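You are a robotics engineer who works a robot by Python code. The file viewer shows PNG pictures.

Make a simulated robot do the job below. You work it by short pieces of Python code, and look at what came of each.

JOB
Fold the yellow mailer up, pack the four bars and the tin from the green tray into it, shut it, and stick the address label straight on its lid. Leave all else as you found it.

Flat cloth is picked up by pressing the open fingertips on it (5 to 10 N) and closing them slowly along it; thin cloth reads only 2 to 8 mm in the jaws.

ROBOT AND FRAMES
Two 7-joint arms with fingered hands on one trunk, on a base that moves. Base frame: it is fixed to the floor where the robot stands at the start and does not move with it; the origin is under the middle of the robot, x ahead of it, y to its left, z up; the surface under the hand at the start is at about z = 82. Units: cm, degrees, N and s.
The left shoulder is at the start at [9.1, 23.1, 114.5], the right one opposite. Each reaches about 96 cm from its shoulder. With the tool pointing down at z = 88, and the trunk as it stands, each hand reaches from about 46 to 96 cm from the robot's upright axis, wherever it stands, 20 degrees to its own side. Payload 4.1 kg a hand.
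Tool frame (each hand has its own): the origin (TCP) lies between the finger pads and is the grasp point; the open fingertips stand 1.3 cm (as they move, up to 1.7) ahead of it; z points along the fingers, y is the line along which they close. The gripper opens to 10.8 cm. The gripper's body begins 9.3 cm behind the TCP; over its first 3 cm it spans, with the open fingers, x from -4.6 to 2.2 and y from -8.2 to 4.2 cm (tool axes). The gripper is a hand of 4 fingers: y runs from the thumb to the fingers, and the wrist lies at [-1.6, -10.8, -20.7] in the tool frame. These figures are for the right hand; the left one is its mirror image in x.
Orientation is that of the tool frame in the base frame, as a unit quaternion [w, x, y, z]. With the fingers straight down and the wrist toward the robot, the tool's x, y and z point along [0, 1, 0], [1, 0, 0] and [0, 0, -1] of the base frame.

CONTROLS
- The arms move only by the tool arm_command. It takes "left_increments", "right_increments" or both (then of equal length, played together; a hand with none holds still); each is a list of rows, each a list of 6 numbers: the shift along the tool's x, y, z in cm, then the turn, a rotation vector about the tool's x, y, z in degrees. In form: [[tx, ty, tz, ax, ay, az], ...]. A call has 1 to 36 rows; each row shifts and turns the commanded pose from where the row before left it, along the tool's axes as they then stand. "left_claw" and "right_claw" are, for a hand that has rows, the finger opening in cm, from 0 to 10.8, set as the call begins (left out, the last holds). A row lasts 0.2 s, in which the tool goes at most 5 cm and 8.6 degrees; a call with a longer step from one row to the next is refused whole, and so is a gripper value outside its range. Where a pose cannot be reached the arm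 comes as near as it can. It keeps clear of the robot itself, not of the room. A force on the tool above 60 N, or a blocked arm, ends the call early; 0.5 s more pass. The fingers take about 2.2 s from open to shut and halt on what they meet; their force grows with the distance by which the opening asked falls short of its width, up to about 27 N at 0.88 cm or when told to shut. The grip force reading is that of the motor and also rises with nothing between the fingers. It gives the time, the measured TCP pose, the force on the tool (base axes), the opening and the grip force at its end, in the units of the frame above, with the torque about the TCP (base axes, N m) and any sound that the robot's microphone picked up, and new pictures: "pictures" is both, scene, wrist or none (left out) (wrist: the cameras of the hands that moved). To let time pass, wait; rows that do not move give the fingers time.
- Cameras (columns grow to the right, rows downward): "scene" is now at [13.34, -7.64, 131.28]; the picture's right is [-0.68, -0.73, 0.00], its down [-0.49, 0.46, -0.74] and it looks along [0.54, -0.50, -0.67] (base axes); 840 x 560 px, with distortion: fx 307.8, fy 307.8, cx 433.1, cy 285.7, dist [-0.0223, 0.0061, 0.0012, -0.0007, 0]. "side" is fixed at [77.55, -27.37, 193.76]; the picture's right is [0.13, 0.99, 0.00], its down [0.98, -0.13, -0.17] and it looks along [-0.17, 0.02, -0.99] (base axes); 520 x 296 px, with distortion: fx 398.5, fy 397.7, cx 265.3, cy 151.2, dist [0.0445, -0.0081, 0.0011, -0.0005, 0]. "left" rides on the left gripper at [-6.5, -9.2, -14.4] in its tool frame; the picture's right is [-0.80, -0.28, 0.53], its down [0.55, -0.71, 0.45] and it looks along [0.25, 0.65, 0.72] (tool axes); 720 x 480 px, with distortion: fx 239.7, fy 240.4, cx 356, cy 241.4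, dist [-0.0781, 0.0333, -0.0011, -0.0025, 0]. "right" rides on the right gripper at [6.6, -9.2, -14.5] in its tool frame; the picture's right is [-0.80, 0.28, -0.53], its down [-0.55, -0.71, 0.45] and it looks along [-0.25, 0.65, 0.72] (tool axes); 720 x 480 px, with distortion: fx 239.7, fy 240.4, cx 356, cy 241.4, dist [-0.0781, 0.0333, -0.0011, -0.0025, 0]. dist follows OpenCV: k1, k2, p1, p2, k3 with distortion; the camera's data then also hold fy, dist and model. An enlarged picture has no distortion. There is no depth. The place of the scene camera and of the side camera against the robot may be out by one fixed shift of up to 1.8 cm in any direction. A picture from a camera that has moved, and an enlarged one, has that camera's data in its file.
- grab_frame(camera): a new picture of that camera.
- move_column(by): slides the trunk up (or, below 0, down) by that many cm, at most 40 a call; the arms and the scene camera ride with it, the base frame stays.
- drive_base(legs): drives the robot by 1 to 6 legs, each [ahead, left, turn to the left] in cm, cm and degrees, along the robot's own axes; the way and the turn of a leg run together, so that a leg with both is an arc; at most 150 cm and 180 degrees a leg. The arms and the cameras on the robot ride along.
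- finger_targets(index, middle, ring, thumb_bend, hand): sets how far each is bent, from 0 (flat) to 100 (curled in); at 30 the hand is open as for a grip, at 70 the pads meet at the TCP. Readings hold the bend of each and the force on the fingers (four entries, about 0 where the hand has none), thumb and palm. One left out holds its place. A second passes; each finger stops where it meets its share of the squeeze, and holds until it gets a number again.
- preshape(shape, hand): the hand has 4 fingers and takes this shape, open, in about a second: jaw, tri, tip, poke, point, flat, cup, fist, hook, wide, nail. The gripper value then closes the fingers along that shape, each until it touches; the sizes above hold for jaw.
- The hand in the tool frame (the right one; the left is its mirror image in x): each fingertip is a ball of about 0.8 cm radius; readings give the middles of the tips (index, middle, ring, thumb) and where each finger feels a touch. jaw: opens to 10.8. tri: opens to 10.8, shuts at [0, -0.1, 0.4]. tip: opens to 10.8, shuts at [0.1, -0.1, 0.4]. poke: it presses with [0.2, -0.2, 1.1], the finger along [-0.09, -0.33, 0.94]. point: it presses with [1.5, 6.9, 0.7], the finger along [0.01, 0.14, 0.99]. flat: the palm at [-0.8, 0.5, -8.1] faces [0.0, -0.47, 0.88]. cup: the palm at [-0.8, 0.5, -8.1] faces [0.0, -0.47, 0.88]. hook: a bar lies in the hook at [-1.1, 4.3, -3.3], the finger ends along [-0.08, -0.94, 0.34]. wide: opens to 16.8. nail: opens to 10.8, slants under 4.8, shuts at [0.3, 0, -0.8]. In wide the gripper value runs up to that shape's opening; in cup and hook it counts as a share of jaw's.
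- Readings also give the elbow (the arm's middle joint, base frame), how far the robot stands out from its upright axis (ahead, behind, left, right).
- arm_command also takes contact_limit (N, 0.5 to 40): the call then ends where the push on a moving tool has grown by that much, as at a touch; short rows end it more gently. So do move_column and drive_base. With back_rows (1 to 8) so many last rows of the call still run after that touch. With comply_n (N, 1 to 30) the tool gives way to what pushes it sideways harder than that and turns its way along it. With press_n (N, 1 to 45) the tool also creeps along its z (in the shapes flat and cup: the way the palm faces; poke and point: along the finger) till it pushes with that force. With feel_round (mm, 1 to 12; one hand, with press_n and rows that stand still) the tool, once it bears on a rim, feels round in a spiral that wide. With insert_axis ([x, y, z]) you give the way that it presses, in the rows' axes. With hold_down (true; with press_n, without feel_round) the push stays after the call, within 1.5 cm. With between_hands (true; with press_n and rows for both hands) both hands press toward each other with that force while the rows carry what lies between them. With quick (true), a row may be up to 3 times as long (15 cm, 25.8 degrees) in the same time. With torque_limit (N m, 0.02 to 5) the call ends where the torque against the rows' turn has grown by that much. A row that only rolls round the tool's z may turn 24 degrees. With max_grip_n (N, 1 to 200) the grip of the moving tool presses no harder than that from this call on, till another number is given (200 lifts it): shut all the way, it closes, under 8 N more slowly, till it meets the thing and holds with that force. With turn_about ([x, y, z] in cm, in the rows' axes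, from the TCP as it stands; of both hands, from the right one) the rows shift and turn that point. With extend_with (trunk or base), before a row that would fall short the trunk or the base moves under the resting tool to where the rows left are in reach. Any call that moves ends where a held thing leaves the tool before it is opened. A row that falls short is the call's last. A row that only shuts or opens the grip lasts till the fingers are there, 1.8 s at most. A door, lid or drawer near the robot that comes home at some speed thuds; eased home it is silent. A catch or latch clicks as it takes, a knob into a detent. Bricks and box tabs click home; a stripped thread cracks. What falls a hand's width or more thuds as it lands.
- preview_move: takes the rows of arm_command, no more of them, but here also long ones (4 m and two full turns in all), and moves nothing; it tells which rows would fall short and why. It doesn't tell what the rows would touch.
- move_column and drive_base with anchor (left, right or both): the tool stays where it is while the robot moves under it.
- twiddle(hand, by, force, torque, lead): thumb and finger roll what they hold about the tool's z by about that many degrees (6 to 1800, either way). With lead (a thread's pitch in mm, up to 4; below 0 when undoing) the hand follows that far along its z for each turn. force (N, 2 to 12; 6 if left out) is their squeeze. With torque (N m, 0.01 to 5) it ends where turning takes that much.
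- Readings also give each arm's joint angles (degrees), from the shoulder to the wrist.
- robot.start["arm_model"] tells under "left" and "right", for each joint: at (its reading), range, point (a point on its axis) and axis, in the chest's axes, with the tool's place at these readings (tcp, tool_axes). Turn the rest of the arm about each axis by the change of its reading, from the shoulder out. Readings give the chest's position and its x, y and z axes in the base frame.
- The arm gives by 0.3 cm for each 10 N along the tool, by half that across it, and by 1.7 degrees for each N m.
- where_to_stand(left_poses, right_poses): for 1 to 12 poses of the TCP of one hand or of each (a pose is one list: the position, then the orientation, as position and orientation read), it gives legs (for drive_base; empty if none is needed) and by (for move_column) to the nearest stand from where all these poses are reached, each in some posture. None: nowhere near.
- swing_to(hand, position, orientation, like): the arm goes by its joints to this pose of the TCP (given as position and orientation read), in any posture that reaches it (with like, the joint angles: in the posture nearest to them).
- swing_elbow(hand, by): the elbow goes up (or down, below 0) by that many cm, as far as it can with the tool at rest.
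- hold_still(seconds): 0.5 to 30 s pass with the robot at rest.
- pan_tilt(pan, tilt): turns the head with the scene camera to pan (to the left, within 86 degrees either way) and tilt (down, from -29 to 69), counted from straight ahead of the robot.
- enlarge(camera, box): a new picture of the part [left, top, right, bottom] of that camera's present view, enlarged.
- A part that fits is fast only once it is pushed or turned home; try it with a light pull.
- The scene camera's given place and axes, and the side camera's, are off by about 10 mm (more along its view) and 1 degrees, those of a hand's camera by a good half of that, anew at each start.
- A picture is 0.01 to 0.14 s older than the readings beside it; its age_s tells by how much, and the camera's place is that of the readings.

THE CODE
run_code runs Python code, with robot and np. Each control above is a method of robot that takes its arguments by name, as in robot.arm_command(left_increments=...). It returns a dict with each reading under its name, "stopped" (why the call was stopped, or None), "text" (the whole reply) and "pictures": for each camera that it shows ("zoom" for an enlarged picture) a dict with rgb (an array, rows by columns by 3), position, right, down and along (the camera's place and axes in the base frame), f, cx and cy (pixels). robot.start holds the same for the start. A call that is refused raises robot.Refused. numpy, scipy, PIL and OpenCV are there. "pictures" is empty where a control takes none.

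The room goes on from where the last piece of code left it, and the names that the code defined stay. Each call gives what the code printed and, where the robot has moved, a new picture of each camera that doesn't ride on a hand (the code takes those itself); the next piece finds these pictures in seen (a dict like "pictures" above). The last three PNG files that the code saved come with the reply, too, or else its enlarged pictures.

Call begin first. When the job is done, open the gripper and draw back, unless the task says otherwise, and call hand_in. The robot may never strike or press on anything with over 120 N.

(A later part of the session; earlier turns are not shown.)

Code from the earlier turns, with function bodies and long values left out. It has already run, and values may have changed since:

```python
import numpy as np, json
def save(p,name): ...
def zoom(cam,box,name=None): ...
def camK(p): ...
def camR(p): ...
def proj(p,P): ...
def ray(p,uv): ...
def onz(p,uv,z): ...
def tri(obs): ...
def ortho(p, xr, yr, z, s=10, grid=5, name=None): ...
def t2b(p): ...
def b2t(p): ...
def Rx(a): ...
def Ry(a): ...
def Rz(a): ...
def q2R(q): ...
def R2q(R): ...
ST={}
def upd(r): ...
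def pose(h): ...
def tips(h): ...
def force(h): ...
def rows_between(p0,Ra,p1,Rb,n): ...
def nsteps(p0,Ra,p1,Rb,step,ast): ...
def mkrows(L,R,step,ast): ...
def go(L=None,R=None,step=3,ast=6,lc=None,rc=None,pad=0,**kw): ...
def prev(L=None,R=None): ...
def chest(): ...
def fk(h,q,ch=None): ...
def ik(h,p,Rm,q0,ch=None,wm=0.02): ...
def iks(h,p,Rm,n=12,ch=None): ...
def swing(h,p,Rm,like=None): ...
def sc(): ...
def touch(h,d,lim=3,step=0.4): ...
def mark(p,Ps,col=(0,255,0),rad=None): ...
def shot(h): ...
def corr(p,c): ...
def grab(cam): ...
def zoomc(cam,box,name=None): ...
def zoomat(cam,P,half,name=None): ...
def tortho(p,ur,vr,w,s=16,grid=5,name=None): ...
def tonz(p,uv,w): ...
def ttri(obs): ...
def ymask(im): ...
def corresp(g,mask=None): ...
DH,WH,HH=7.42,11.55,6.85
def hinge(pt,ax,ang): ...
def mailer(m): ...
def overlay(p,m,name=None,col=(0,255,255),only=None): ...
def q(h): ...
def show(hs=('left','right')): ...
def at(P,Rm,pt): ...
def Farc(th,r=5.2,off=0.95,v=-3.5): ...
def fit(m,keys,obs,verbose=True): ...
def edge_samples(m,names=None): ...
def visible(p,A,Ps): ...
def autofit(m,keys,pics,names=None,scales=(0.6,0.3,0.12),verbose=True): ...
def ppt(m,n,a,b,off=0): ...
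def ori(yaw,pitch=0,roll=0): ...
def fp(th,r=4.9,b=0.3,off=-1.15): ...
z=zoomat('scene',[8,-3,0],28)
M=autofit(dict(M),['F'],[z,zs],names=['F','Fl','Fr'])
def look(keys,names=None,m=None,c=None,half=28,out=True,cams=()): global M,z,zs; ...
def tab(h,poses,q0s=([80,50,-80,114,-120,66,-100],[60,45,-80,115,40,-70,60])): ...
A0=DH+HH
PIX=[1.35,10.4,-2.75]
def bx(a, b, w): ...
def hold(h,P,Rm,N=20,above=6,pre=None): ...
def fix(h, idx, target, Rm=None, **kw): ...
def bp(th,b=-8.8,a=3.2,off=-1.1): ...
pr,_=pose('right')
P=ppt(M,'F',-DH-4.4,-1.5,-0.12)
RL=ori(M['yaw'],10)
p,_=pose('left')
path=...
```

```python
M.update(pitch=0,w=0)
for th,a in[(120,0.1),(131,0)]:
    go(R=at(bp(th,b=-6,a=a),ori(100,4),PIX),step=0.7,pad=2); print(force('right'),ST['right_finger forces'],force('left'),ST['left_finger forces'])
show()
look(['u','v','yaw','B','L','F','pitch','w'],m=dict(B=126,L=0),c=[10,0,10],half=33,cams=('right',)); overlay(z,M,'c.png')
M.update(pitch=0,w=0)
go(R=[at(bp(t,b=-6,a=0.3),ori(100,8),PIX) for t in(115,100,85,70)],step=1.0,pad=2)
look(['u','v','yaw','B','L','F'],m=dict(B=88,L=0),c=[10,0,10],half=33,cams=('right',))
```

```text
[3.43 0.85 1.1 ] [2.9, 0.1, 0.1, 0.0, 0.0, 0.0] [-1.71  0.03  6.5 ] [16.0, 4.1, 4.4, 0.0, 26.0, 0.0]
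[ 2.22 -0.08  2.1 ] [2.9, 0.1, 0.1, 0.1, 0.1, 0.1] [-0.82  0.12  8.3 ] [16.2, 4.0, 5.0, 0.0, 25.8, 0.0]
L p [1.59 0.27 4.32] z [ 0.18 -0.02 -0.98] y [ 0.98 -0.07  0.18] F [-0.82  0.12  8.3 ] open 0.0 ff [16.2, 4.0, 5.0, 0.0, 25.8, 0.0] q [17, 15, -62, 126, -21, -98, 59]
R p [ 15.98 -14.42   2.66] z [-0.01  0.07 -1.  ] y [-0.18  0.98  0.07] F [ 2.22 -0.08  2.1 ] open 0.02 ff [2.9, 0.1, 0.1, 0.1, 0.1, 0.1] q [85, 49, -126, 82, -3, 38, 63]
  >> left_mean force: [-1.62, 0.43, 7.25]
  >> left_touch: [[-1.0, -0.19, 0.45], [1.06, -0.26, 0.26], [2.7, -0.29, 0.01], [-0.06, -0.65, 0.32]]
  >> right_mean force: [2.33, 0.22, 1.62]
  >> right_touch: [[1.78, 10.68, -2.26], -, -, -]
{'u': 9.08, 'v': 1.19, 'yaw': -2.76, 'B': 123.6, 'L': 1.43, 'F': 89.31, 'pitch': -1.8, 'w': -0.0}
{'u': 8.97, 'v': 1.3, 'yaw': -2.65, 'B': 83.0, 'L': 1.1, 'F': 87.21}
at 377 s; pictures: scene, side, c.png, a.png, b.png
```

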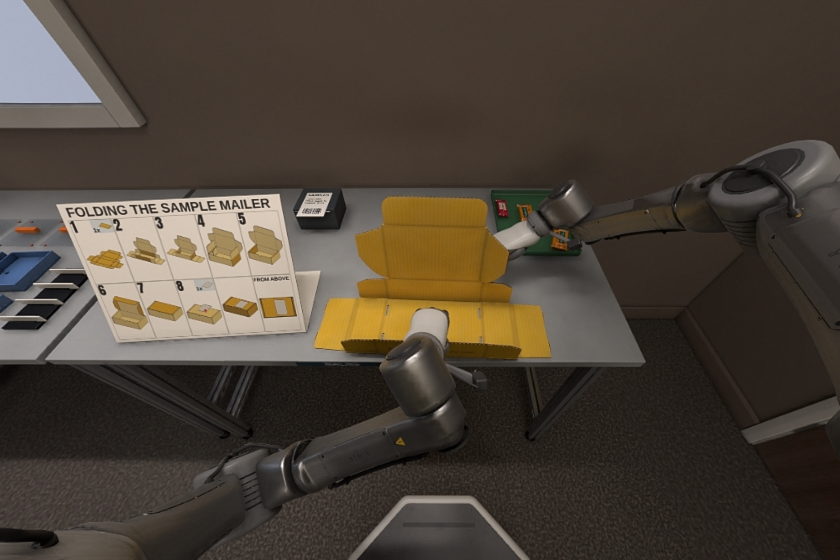

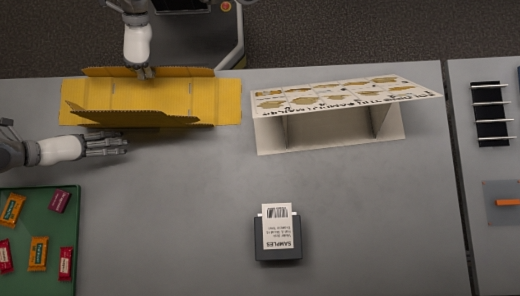

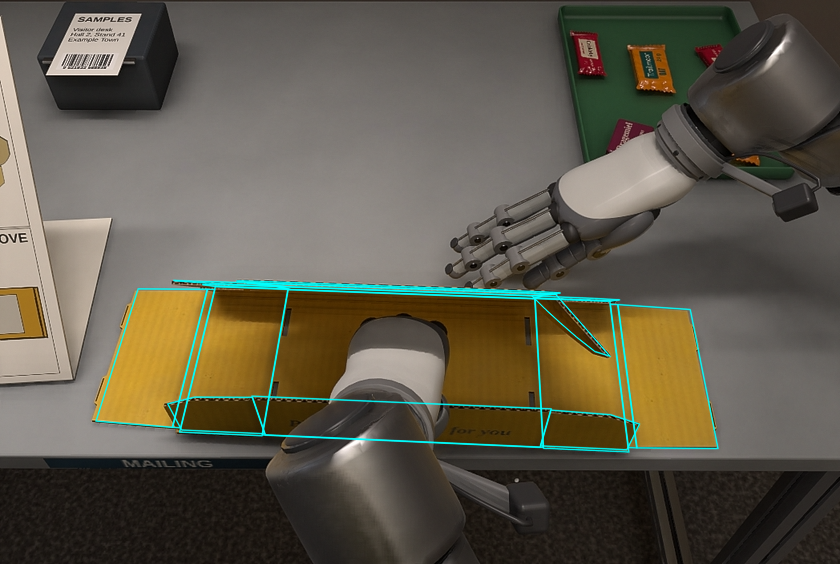

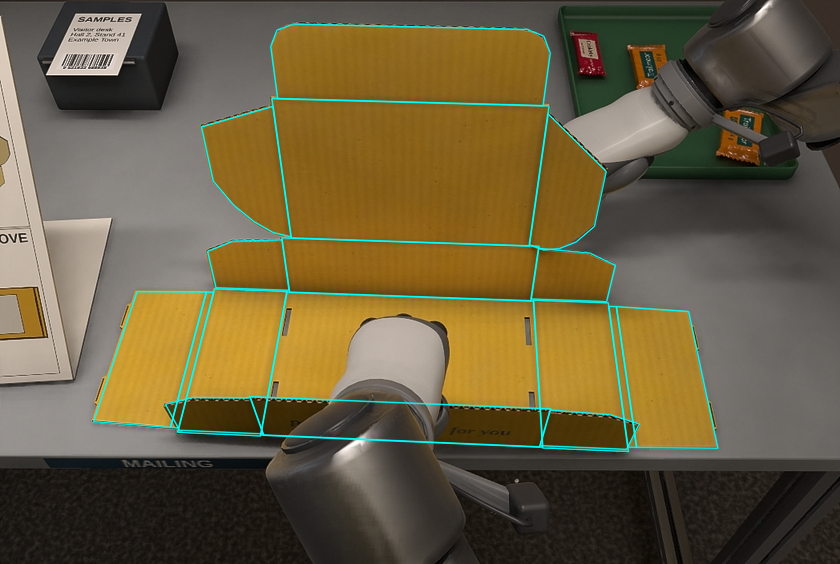

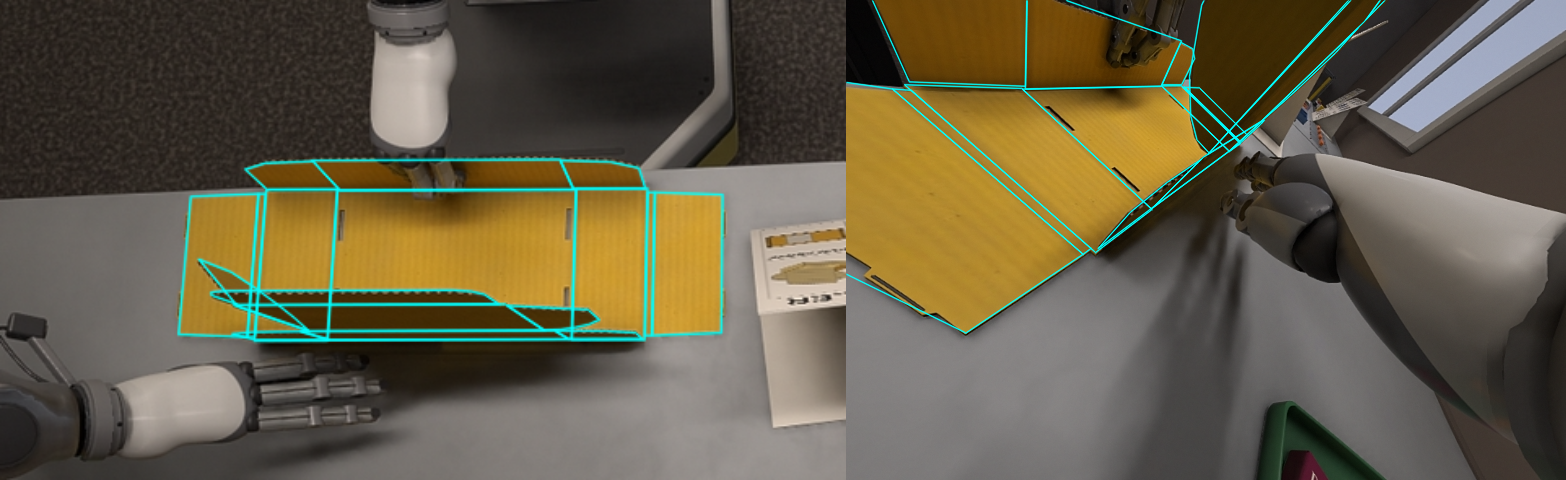

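```python
go(R=[at(bp(t,b=-6,a=a),ori(100,pt),PIX) for t,a,pt in[(85,1.0,8),(100,0.4,8),(115,0.1,6),(128,0,4),(139,0,2)]],step=0.7,pad=3); show()
look(['u','v','yaw','B','L'],m=dict(B=132,L=1),c=[10,0,10],half=33,cams=('right',),out=False); overlay(z,M,'c.png')
go(R=[at(bp(t,b=-6,a=0.3),ori(100,8),PIX) for t in(120,105,90,72)],step=1.0,pad=2)
look(['u','v','yaw','B','L','F'],m=dict(B=88,L=0),c=[10,0,10],half=33,cams=('right',))
```

```text
L p [1.58 0.27 4.29] z [ 0.18 -0.02 -0.98] y [ 0.98 -0.07  0.18] F [-2.41 -1.04  7.1 ] open 0.0 ff [13.3, 5.3, 4.9, 0.0, 24.3, 0.1] q [17, 15, -62, 126, -21, -98, 59]
R p [ 14.64 -14.76   2.39] z [-0.02  0.05 -1.  ] y [-0.16  0.99  0.05] F [5.2  0.22 0.5 ] open 10.38 ff [4.2, 0.0, 0.0, 0.0, 0.0, 0.0] q [86, 50, -127, 85, -4, 35, 65]
  >> left_mean force: [-2.24, -0.37, 7.09]
  >> left_touch: [[-0.86, -0.2, 0.43], [0.89, -0.31, 0.41], [2.68, -0.29, -0.1], [-0.15, -0.5, 0.25]]
  >> right_mean force: [3.63, -0.3, 3.23]
  >> right_touch: [[1.66, 10.98, -2.74], -, -, -]
{'u': 9.02, 'v': 1.24, 'yaw': -2.49, 'B': 127.19, 'L': 3.9}
{'u': 9.03, 'v': 1.34, 'yaw': -2.65, 'B': 96.1, 'L': -0.45, 'F': 86.84}
at 384 s; pictures: scene, side, c.png, a.png, b.png
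```

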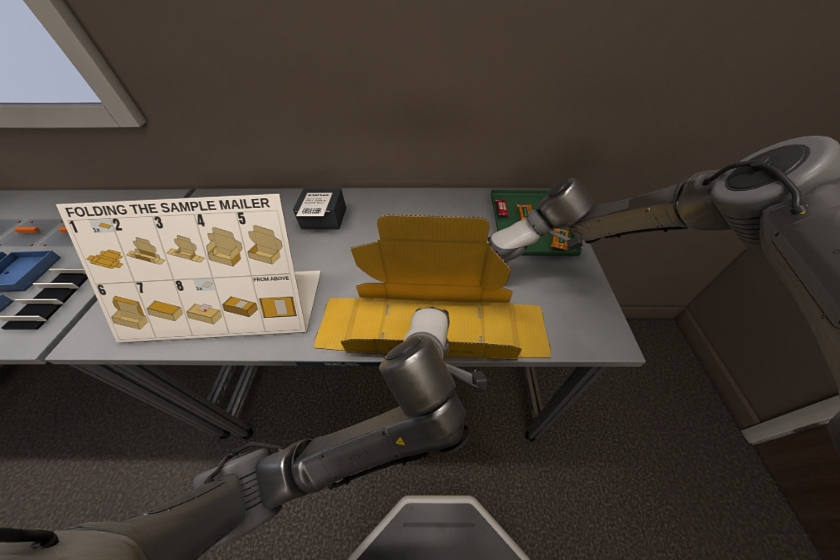

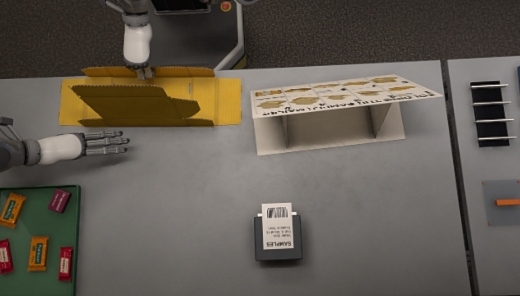

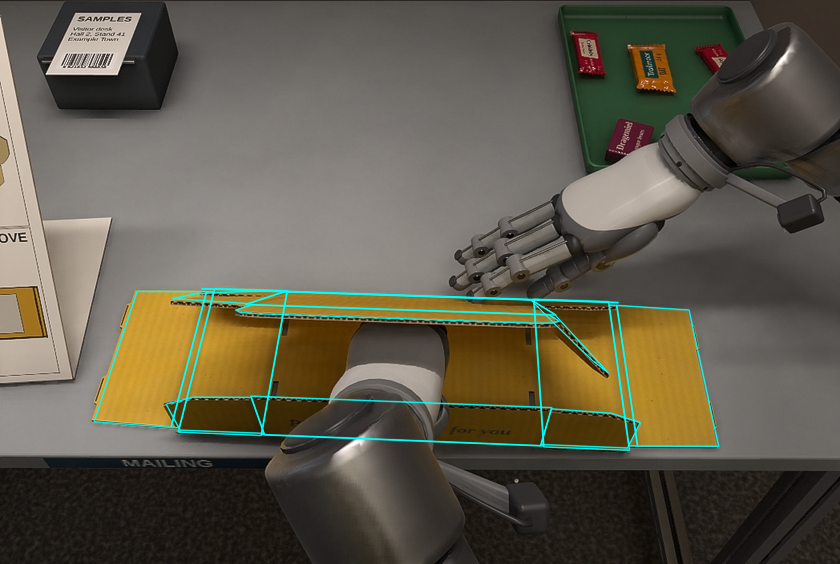

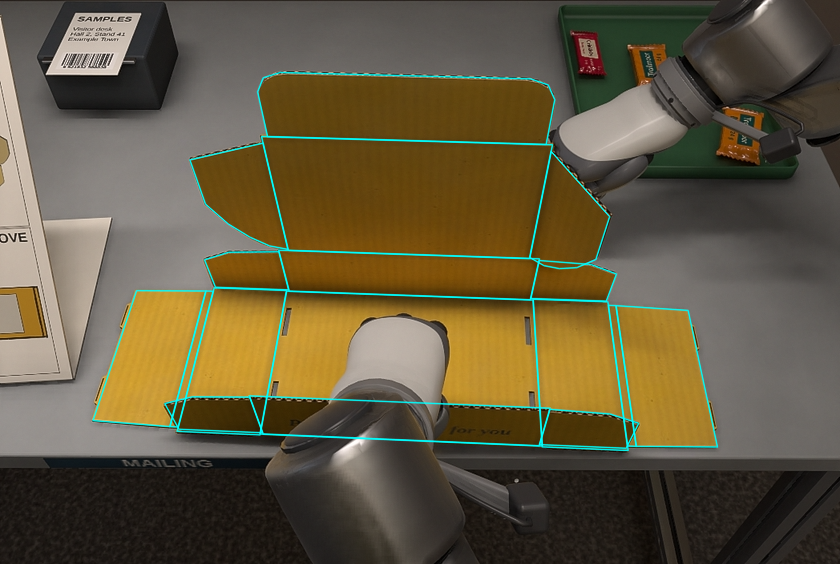

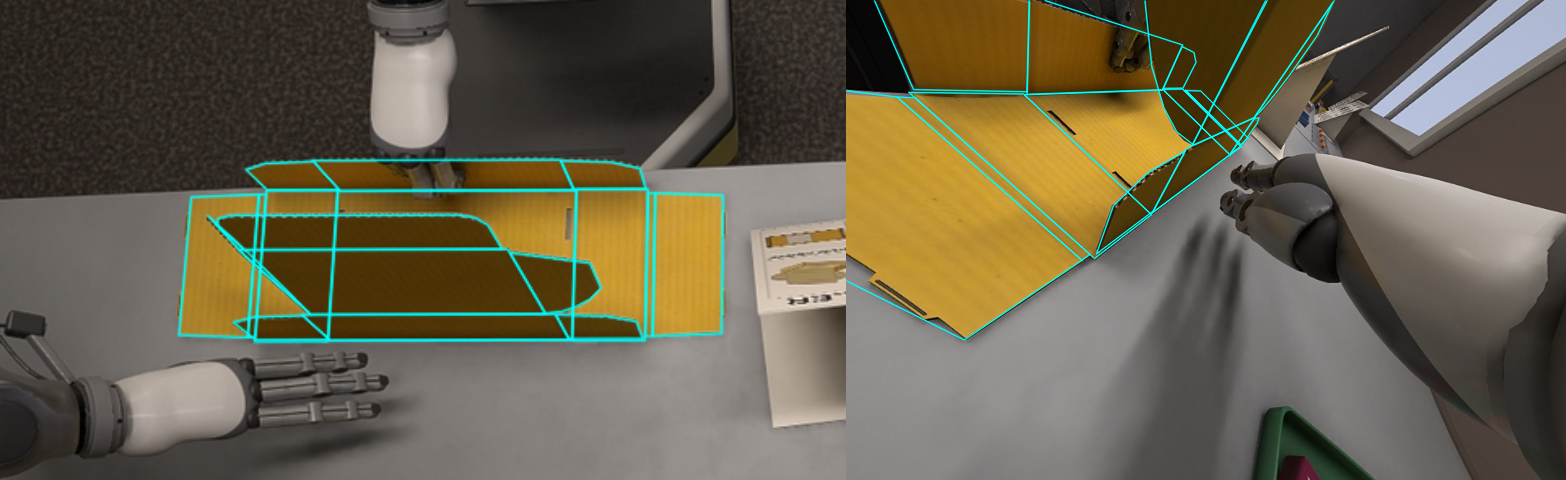

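```python
pr,_=pose('right'); go(R=(pr+[1,-12,4],None),step=2)
go(R=([14,-28,22],ori(60)))
upd(robot.preshape(shape='jaw',hand='right')); show('right')
def wingpose(m,side,h,r=3.0,a=10.3):
    s=1 if side=='l' else -1
    P=ppt(m,'W'+side,A0+a,s*(10.45+r),-0.12)
    return P, ori(m['yaw']+s*m.get('W'+side,0))
for W in(44,20,-20):
    P,Rm=wingpose(dict(M,Wr=W),'r','right'); print(W,P)
    tab('right',[(P,Rm)])
P,Rm=wingpose(M,'r','right')
print(prev(R=[([8,-22,32],ori(0)),(P+[0,0,9],Rm),(P,Rm),wingpose(dict(M,Wr=-20),'r','right')]))
```

```text
R p [ 14.08 -28.06  21.94] z [ 0.  0. -1.] y [0.5  0.87 0.  ] F [ 0.53 -0.25  1.1 ] open 10.67 ff [0.0, 0.0, 0.1, 0.0, 0.1, 0.0] q [106, 80, -129, 103, -30, 28, 116]
  >> left_touch: [[-0.91, -0.22, 0.35], [0.9, -0.27, 0.38], [2.72, -0.34, -0.08], [-0.06, -0.48, 0.28]]
44 [ 12.13 -11.51  17.06]
right [ 12.13 -11.51  17.06] [ 107.   39. -109.  104. -103.   82.  -45.] 0.0 elbow [ -0. -31.  57.] j6 [ 4. -5. 38.]
right [ 12.13 -11.51  17.06] [ 100.   43. -106.  127.   68.  -91.  153.] 0.0 elbow [  0. -35.  53.] j6 [ 4. -5. 38.]
20 [ 13.18 -12.18  17.17]
right [ 13.18 -12.18  17.17] [ 102.   47. -102.  111. -117.   76.  -66.] 0.0 elbow [ -1. -38.  55.] j6 [  3. -10.  38.]
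right [ 13.18 -12.18  17.17] [ 88.  51. -97. 130.  50. -89. 127.] 0.0 elbow [ -2. -42.  48.] j6 [  3. -10.  38.]
-20 [ 15.22 -12.19  17.37]
right [ 15.22 -12.19  17.37] [  89.   59.  -89.  110. -119.   54. -115.] 0.0 elbow [ -5. -46.  50.] j6 [  5. -17.  38.]
right [ 15.22 -12.19  17.37] [ 69.  59. -77. 128.  42. -69.  76.] 0.0 elbow [ -6. -49.  40.] j6 [  5. -17.  38.]
right hand would fall short: row 2, 3, 4, 5, 6, 7, 8, 9, 10, 11, 12 (row 2: joint 3, 7 at its end (1 is at the shoulder); short by 1.1 cm and 5.0 degrees; another posture of the arm reaches the last pose; with extend_with the robot looks for a place from which the rows are in reach)
right fingertips at the last pose, as now bent (base frame): [[49.7, -66.3, 98.8], [50.3, -68.1, 98.9], [51.2, -69.7, 99.4], [38.4, -70.1, 98.9]]
at 389 s; pictures: scene, side
```

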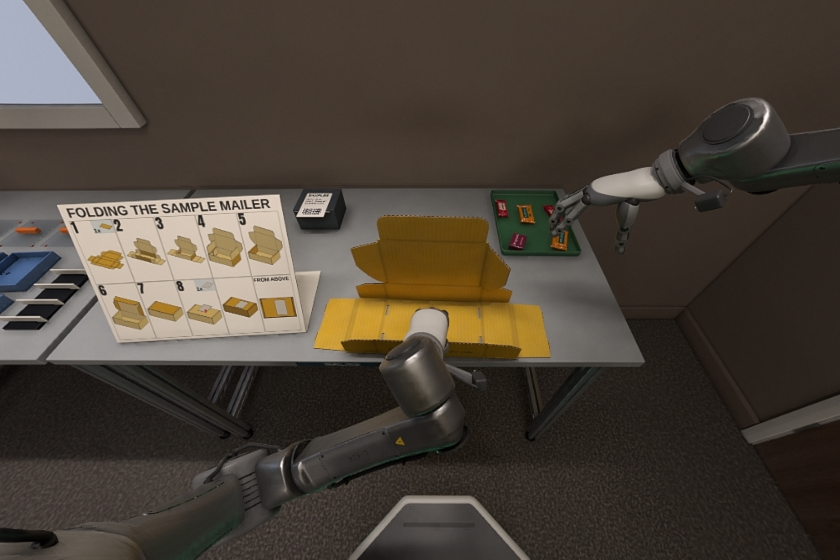

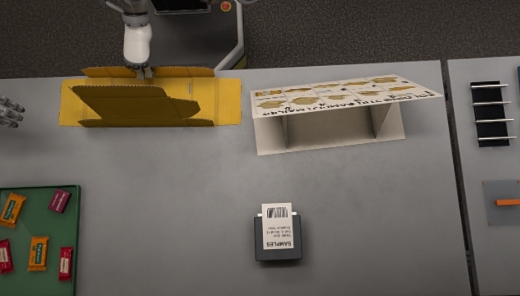

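```python
go(R=([6,-40,30],ori(45)))
qq,e=ik('right',np.array([8,-38,33.]),ori(-10),np.array([70,80,-60,130,70,-75,90.])); print(qq,e)
swing('right',[8,-38,33],ori(-10),like=qq); show('right'); q('right')
P,Rm=wingpose(M,'r','right',r=3.6,a=10)
print(prev(R=[([9,-22,32],ori(-30)),(P+[0,0,9],Rm),(P,Rm),wingpose(dict(M,Wr=-20),'r','right',r=3.6,a=10)]))
```

```text
[ 45.72  96.48 -33.2  138.91  69.5  -76.55  72.01] 0.003226614710301264
R p [  7.97 -38.18  32.97] z [ 0.    0.01 -1.  ] y [ 0.99 -0.17  0.  ] F [ 0.37  0.34 -0.7 ] open 10.76 ff [0.0, 0.0, 0.0, 0.0, 0.0, 0.0] q [45, 97, -32, 139, 70, -77, 72]
  >> left_touch: [[-0.82, -0.22, 0.37], [1.0, -0.28, 0.34], [2.71, -0.35, -0.17], [-0.04, -0.54, 0.26]]
right q [45.0, 96.8, -31.6, 139.4, 70.1, -76.8, 72.0] elbow [-27.69 -61.16  49.27]
every row is in reach
right fingertips at the last pose, as now bent (base frame): [[49.9, -66.9, 98.5], [50.5, -68.7, 98.5], [50.8, -70.4, 98.9], [38.3, -70.8, 98.8]]
at 394 s; pictures: scene, side
```

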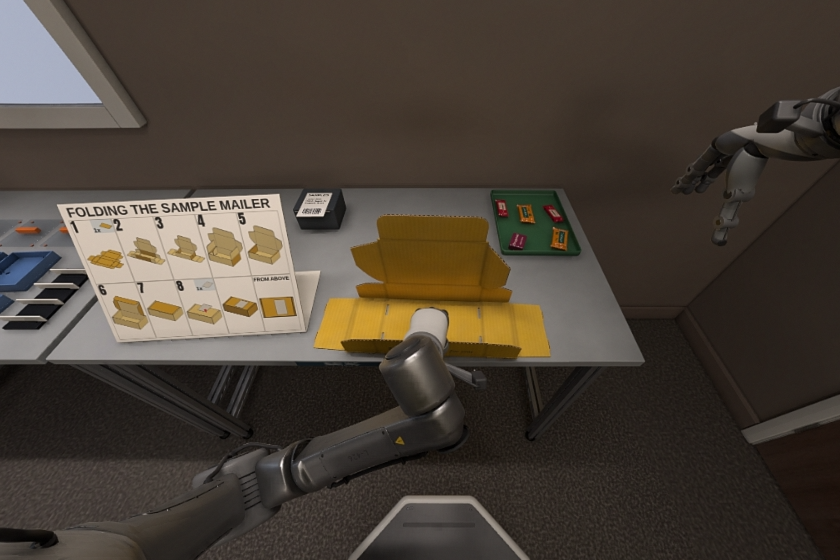

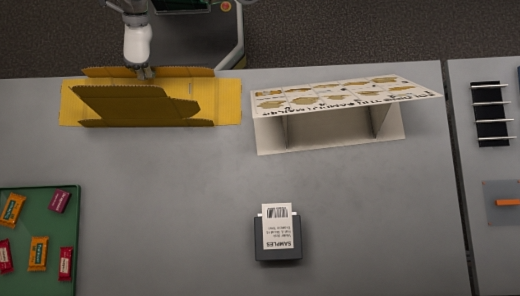

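```python
go(R=[([8,-22,32],ori(-30)),(P+[-0.8,-1,9],Rm)],rc=3.5); show('right')
go(R=(P,Rm),step=1,contact_limit=4); show('right'); print(tips('right'),P)
look([],c=[10,-6,14],half=26,cams=('right',))
```

```text
R p [ 11.02 -12.77  25.65] z [ 0.   -0.01 -1.  ] y [ 0.68 -0.74  0.01] F [0.16 0.42 0.2 ] open 3.3 ff [0.0, 0.0, 0.0, 0.0, 0.1, 0.0] q [92, 48, -81, 131, 74, -112, 146]
  >> left_touch: [[-0.89, -0.16, 0.43], [0.9, -0.42, 0.23], [2.67, -0.32, -0.11], [-0.08, -0.51, 0.3]]
R p [ 11.67 -11.93  16.76] z [-0. -0. -1.] y [ 0.68 -0.74 -0.  ] F [-0.37  0.67 -0.1 ] open 3.3 ff [0.0, 0.1, 0.0, 0.0, 0.1, 0.0] q [90, 44, -95, 128, 65, -102, 151]
  >> left_touch: [[-0.98, -0.23, 0.47], [0.88, -0.27, 0.29], [2.61, -0.3, -0.16], [-0.11, -0.58, 0.33]]
[[ 14.04 -13.24  16.31]
 [ 12.61 -14.49  16.4 ]
 [ 11.44 -15.66  16.75]
 [  9.88 -10.11  16.51]] [ 11.7  -11.89  16.72]
at 401 s; pictures: scene, side, a.png, b.png
```

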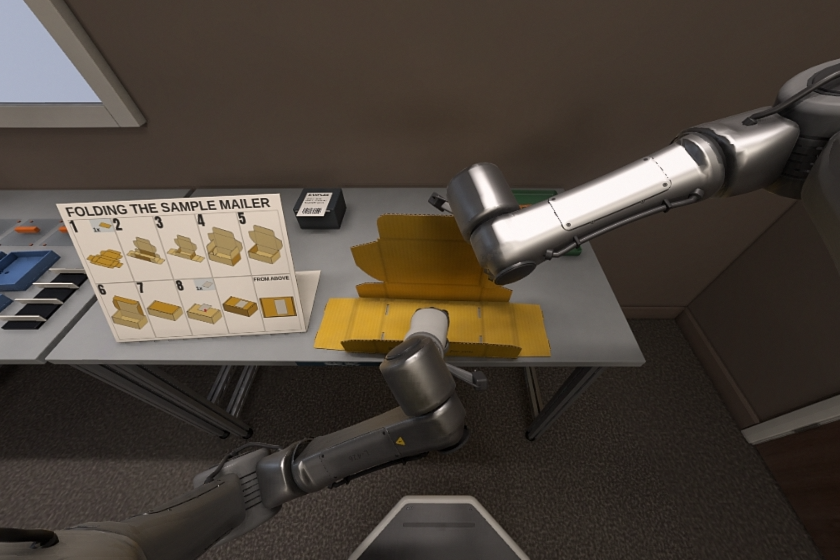

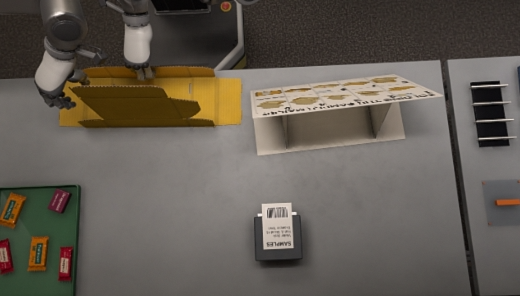

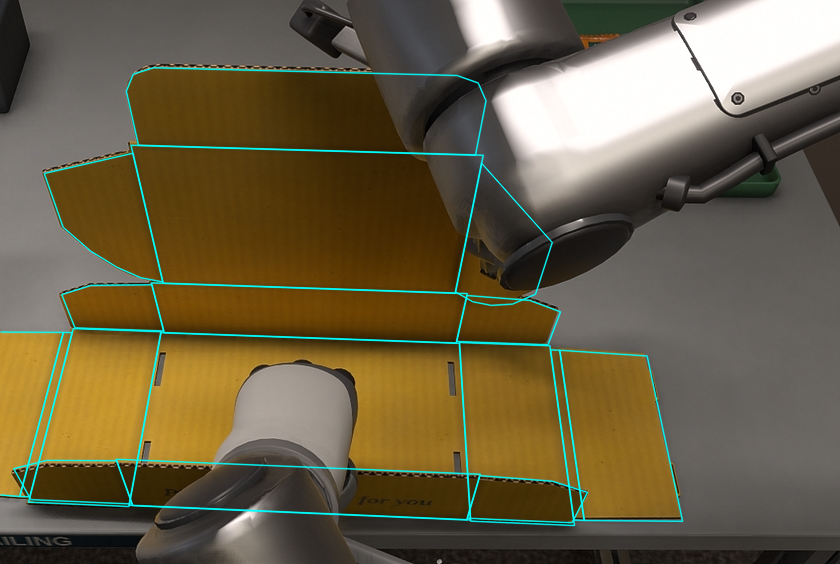

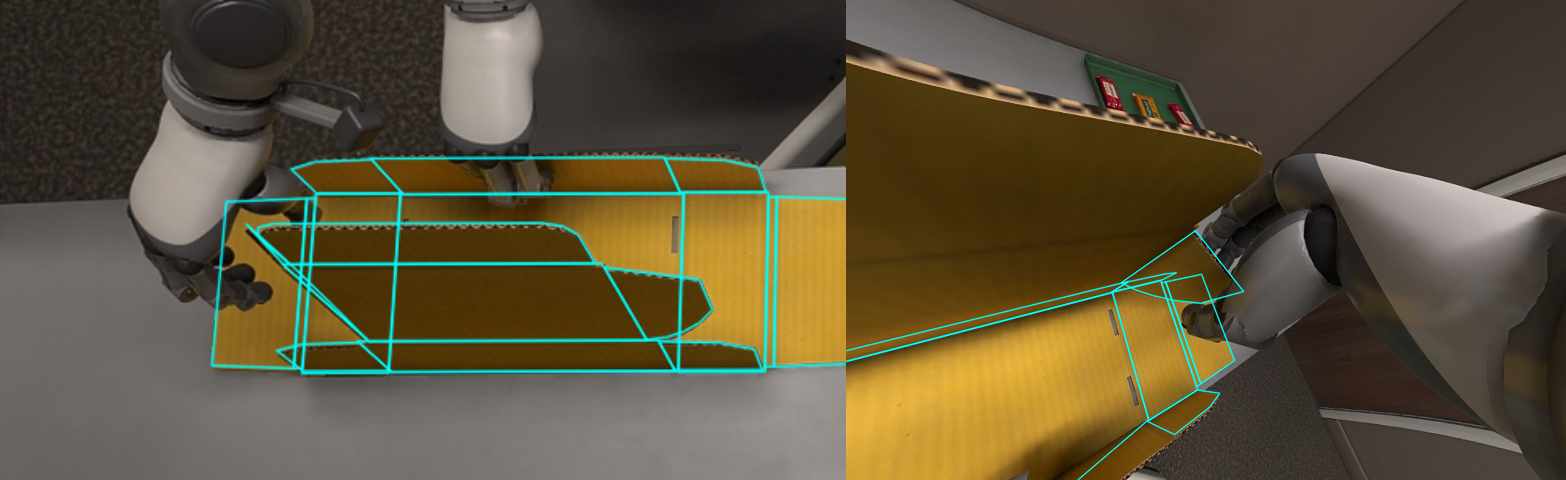

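```python
go(R=(None,None),rc=0,max_grip_n=27,pad=4); show('right')
def wp(W,B,extra=0):
    m=dict(M,Wr=W,B=B); P=ppt(m,'Wr',A0+10,-(10.45+3.6),-0.12)
    return P, Rz(M['yaw'])@Ry(-(B-96)*0.7)@ori(-W+extra)
for W,B,ex in[(25,95,4),(5,93,8),(-15,91,11)]:
    go(R=wp(W,B,ex),step=0.5,ast=3,pad=1); print(force('right'),ST['right_finger forces'],ST['right_moment'],force('left'))
show()
look(['u','v','yaw','B','L','Wr'],m=dict(Wr=-10,B=91),c=[10,-3,12],half=30,cams=('right',))
```

```text
R p [ 11.68 -11.89  16.77] z [ 0.  0. -1.] y [ 0.68 -0.73  0.  ] F [0.83 1.79 0.4 ] open 0.07 ff [16.6, 9.6, 0.4, 0.0, 23.5, 0.0] q [90, 44, -95, 128, 65, -102, 151]
  >> left_mean force: [-0.49, -0.95, 6.02]
  >> left_touch: [[-0.95, -0.23, 0.37], [0.86, -0.32, 0.32], [2.74, -0.34, -0.17], [-0.13, -0.66, 0.28]]
  >> right_mean force: [0.11, 0.39, -0.05]
  >> right_touch: [[0.28, 0.1, 0.35], [-0.77, 0.16, 0.42], [-2.12, -0.02, -0.06], [0.13, -0.16, 0.16]]
[-0.25 -2.54 -0.5 ] [16.7, 9.7, 0.0, 0.0, 25.3, 0.0] [-0.07, -0.02, -0.08] [-0.08  0.8   5.9 ]
[-0.15 -1.52  0.3 ] [19.4, 8.4, 0.1, 0.0, 27.0, 0.0] [-0.1, -0.06, -0.06] [-0.39  1.87  4.4 ]
[ 1.13  0.72 -0.9 ] [15.0, 10.4, 0.1, 0.1, 24.6, 0.0] [-0.05, -0.1, -0.06] [-0.37  0.67  5.  ]
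L p [1.61 0.46 4.29] z [ 0.18 -0.02 -0.98] y [ 0.98 -0.07  0.18] F [-0.37  0.67  5.  ] open 0.0 ff [16.0, 4.8, 1.9, 0.0, 22.1, 0.0] q [17, 15, -63, 126, -21, -97, 60]
R p [ 16.77 -12.8   17.24] z [-0.06  0.01 -1.  ] y [ 0.92  0.4  -0.05] F [ 1.13  0.72 -0.9 ] open 0.01 ff [15.0, 10.4, 0.1, 0.1, 24.6, 0.0] q [88, 62, -100, 124, 48, -49, 78]
  >> left_touch: [[-0.88, -0.24, 0.46], [0.91, -0.33, 0.27], [2.73, -0.45, -0.13], [-0.07, -0.66, 0.36]]
  >> right_touch: [[1.1, 0.28, 0.43], [-0.84, -0.02, 0.42], -, [0.14, -0.21, 0.15]]
{'u': 9.26, 'v': 1.56, 'yaw': -1.49, 'B': 94.35, 'L': -1.04, 'Wr': -18.9}
at 410 s; pictures: scene, side, a.png, b.png
```

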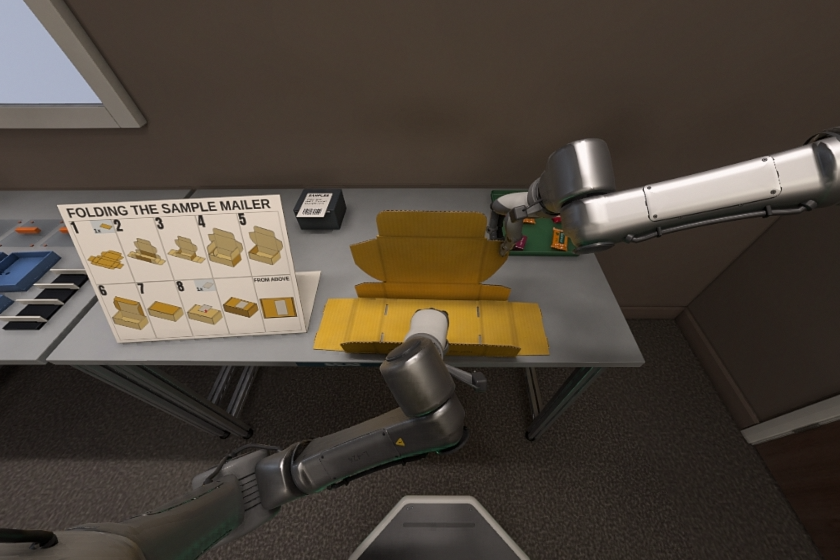

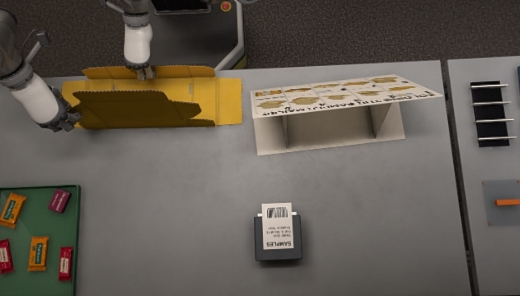

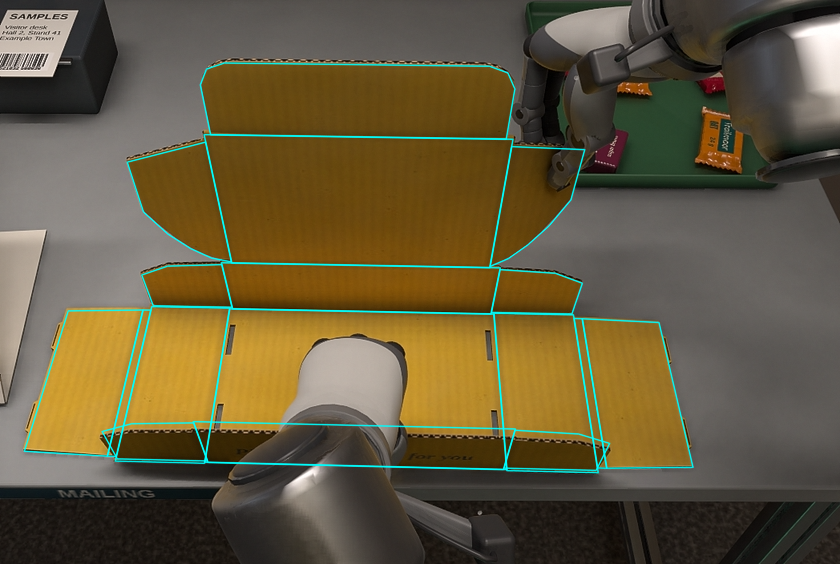

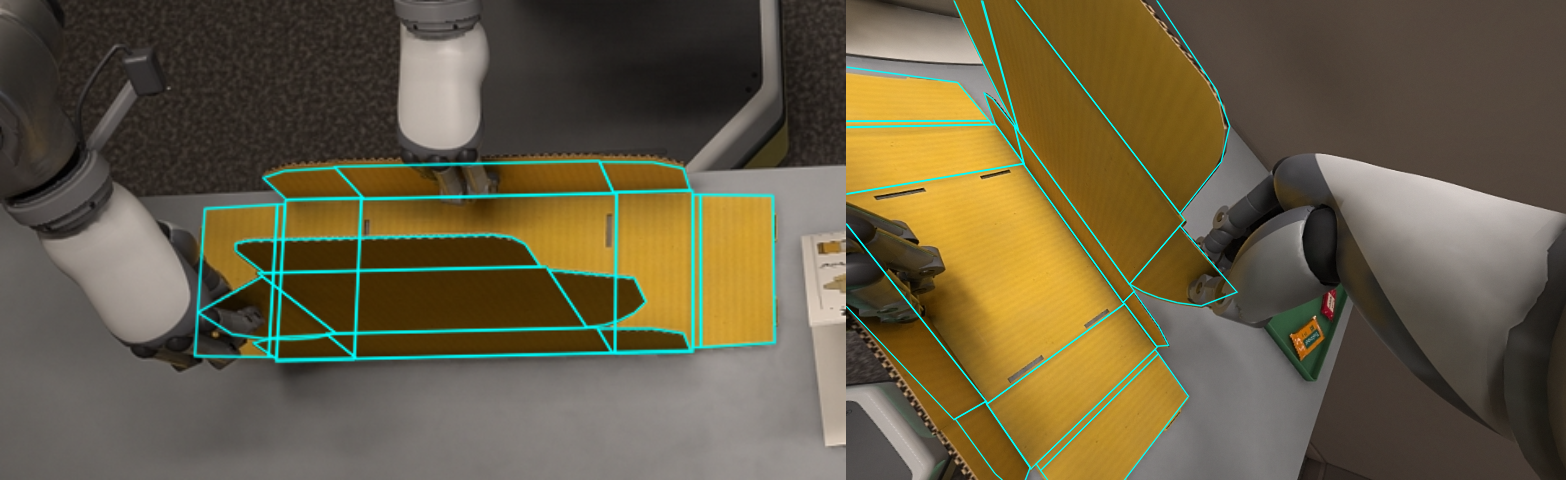

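```python
def wp2(W,B,L,extra=0):
    m=dict(M,Wr=W,B=B,L=L); P=ppt(m,'Wr',A0+10,-(10.45+3.6),-0.12)
    return P, Rz(M['yaw'])@Ry(-(B+L-96)*0.7)@ori(-W+extra)
path=[wp2(-15,B,L,10) for B,L in[(85,-5),(76,-10),(68,-14)]]
print(prev(R=path))
go(R=path,step=0.6,ast=3,pad=2); show()
look(['u','v','yaw','B','L','Wr'],m=dict(Wr=-15,B=68,L=-14),c=[12,-3,12],half=30,cams=('right',),out=False); overlay(z,M,'c.png')
go(R=[wp2(-8,78,-5,5),wp2(2,87,0,0)],step=0.8,ast=3)
go(R=(None,None),rc=4,pad=4,max_grip_n=200)
p,_=pose('right'); go(R=(p+[0,-8,3],None),step=1.5)
look(['u','v','yaw','B','L','Wr','F'],m=dict(Wr=3,B=88,L=0),c=[12,-3,12],half=30,cams=('right',))
```

```text
every row is in reach
right fingertips at the last pose, as now bent (base frame): [[54.2, -68.7, 95.4], [54.6, -70.5, 95.2], [54.9, -72.3, 95.1], [53.4, -70.0, 96.0]]
L p [1.6  0.45 4.28] z [ 0.18 -0.02 -0.98] y [ 0.98 -0.07  0.18] F [-0.84  0.32  3.8 ] open 0.0 ff [17.0, 5.2, 1.4, 0.0, 23.3, 0.1] q [17, 15, -63, 126, -21, -98, 60]
R p [ 25.63 -12.68  14.03] z [-0.49  0.02 -0.87] y [ 0.8   0.4  -0.45] F [ 2.47 -0.56  3.8 ] open 0.02 ff [17.4, 7.0, 0.0, 0.0, 24.7, 0.0] q [90, 44, -95, 80, 108, -56, 30]
  >> left_mean force: [-0.07, 0.32, 4.22]
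  >> left_touch: [[-0.88, -0.19, 0.32], [1.01, -0.34, 0.34], [2.75, -0.46, -0.18], [-0.01, -0.63, 0.27]]
  >> right_mean force: [2.45, -2.23, 3.83]
  >> right_touch: [[0.85, 0.27, 0.32], [-1.02, 0.01, 0.41], -, [0.08, -0.19, 0.18]]
{'u': 9.1, 'v': 1.66, 'yaw': -1.05, 'B': 65.21, 'L': -7.01, 'Wr': -18.38}
{'u': 9.07, 'v': 1.76, 'yaw': -0.38, 'B': 89.32, 'L': -1.01, 'Wr': 0.8, 'F': 84.79}
at 422 s; pictures: scene, side, c.png, a.png, b.png
```

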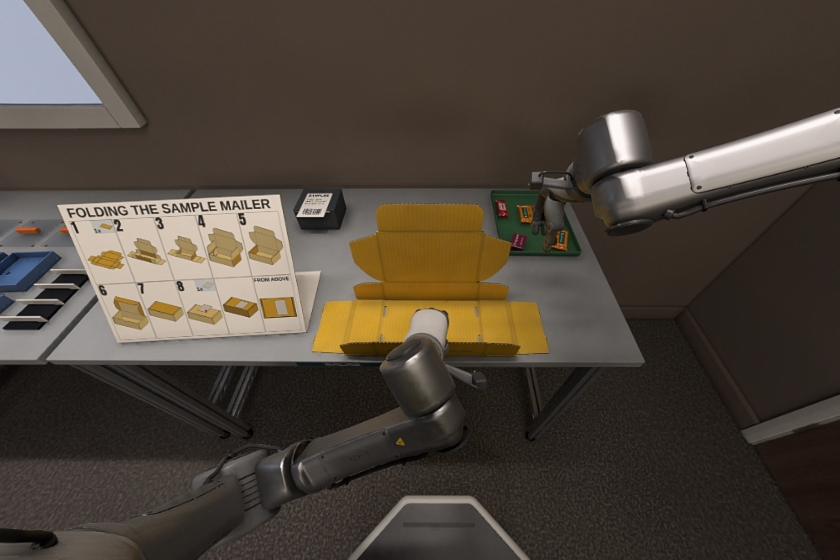

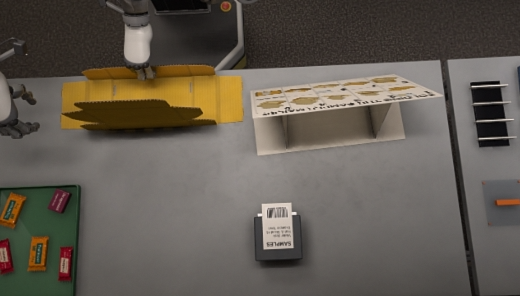

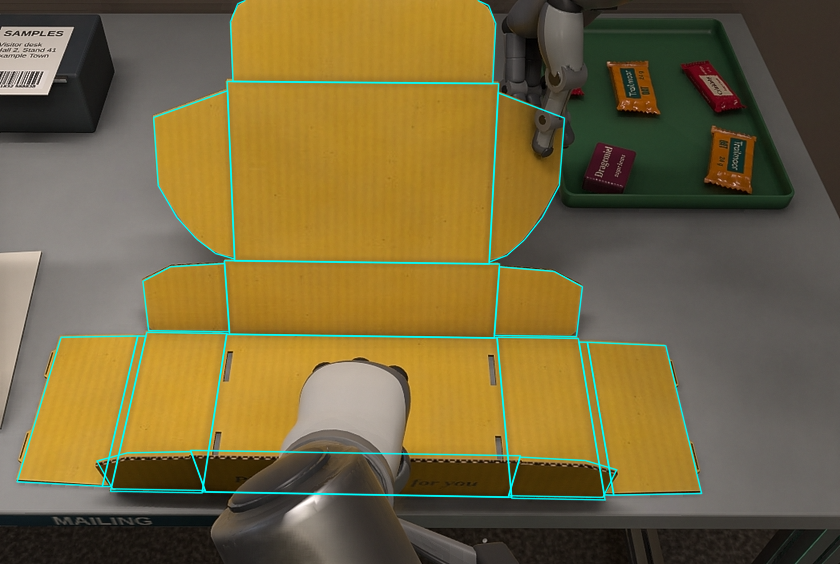

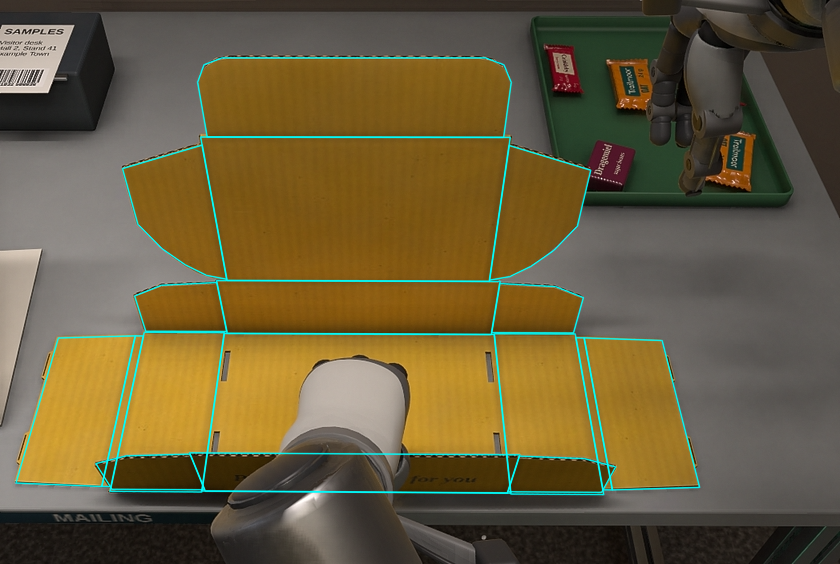

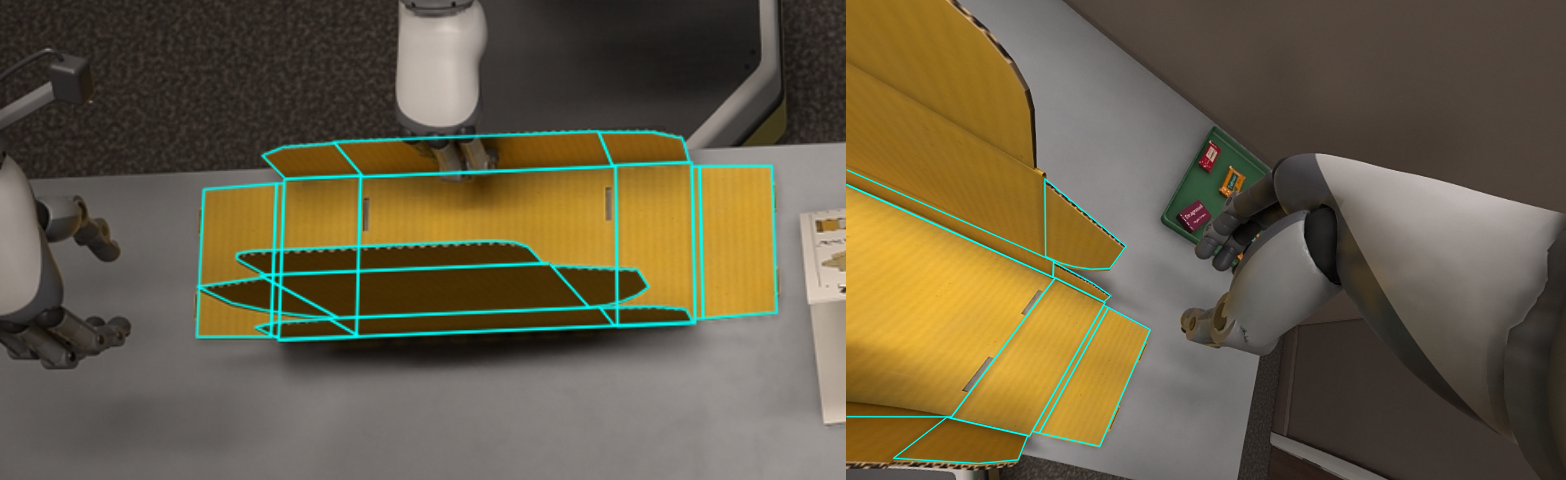

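```python
upd(robot.preshape(shape='point',hand='right')); print(ST['right_fingertips'])
PPT={'right':[1.54,6.76,0.04],'left':[-1.54,6.76,0.04]}
def earp(n,th,r=5.2,hgt=3.0,off=-1.05):
    s=1 if n[1]=='l' else -1; sg=-1 if n[0]=='F' else 1
    m=dict(M); m[n]=th; m[n[0]]=90
    return ppt(m,n,sg*(DH+hgt),s*(11.3+r),off)
def earpath(n,ths,yaws,pitch=22):
    h='left' if n[1]=='l' else 'right'; s=1 if h=='right' else -1
    return [at(earp(n,t),ori(M['yaw']+s*y,pitch),PPT[h]) for t,y in zip(ths,yaws)]
pre=[([8,-30,20],ori(50,10)),at(earp('Fr',-20)+[0,-1,8],ori(58,22),PPT['right']),at(earp('Fr',-20),ori(58,22),PPT['right'])]
path=earpath('Fr',[0,20,40,60,80,100,120],[58,60,65,70,78,85,88])
print(prev(R=pre+path))
```

```text
[[1.4, 6.8, 0.01], [-1.09, -0.84, -5.6], [-2.74, -1.09, -6.52], [1.05, 3.46, -2.84]]
every row is in reach
right fingertips at the last pose, as now bent (base frame): [[35.9, -63.2, 85.1], [37.2, -72.6, 87.5], [38.7, -73.4, 88.2], [35.7, -67.3, 86.5]]
at 424 s; pictures: scene, side
```

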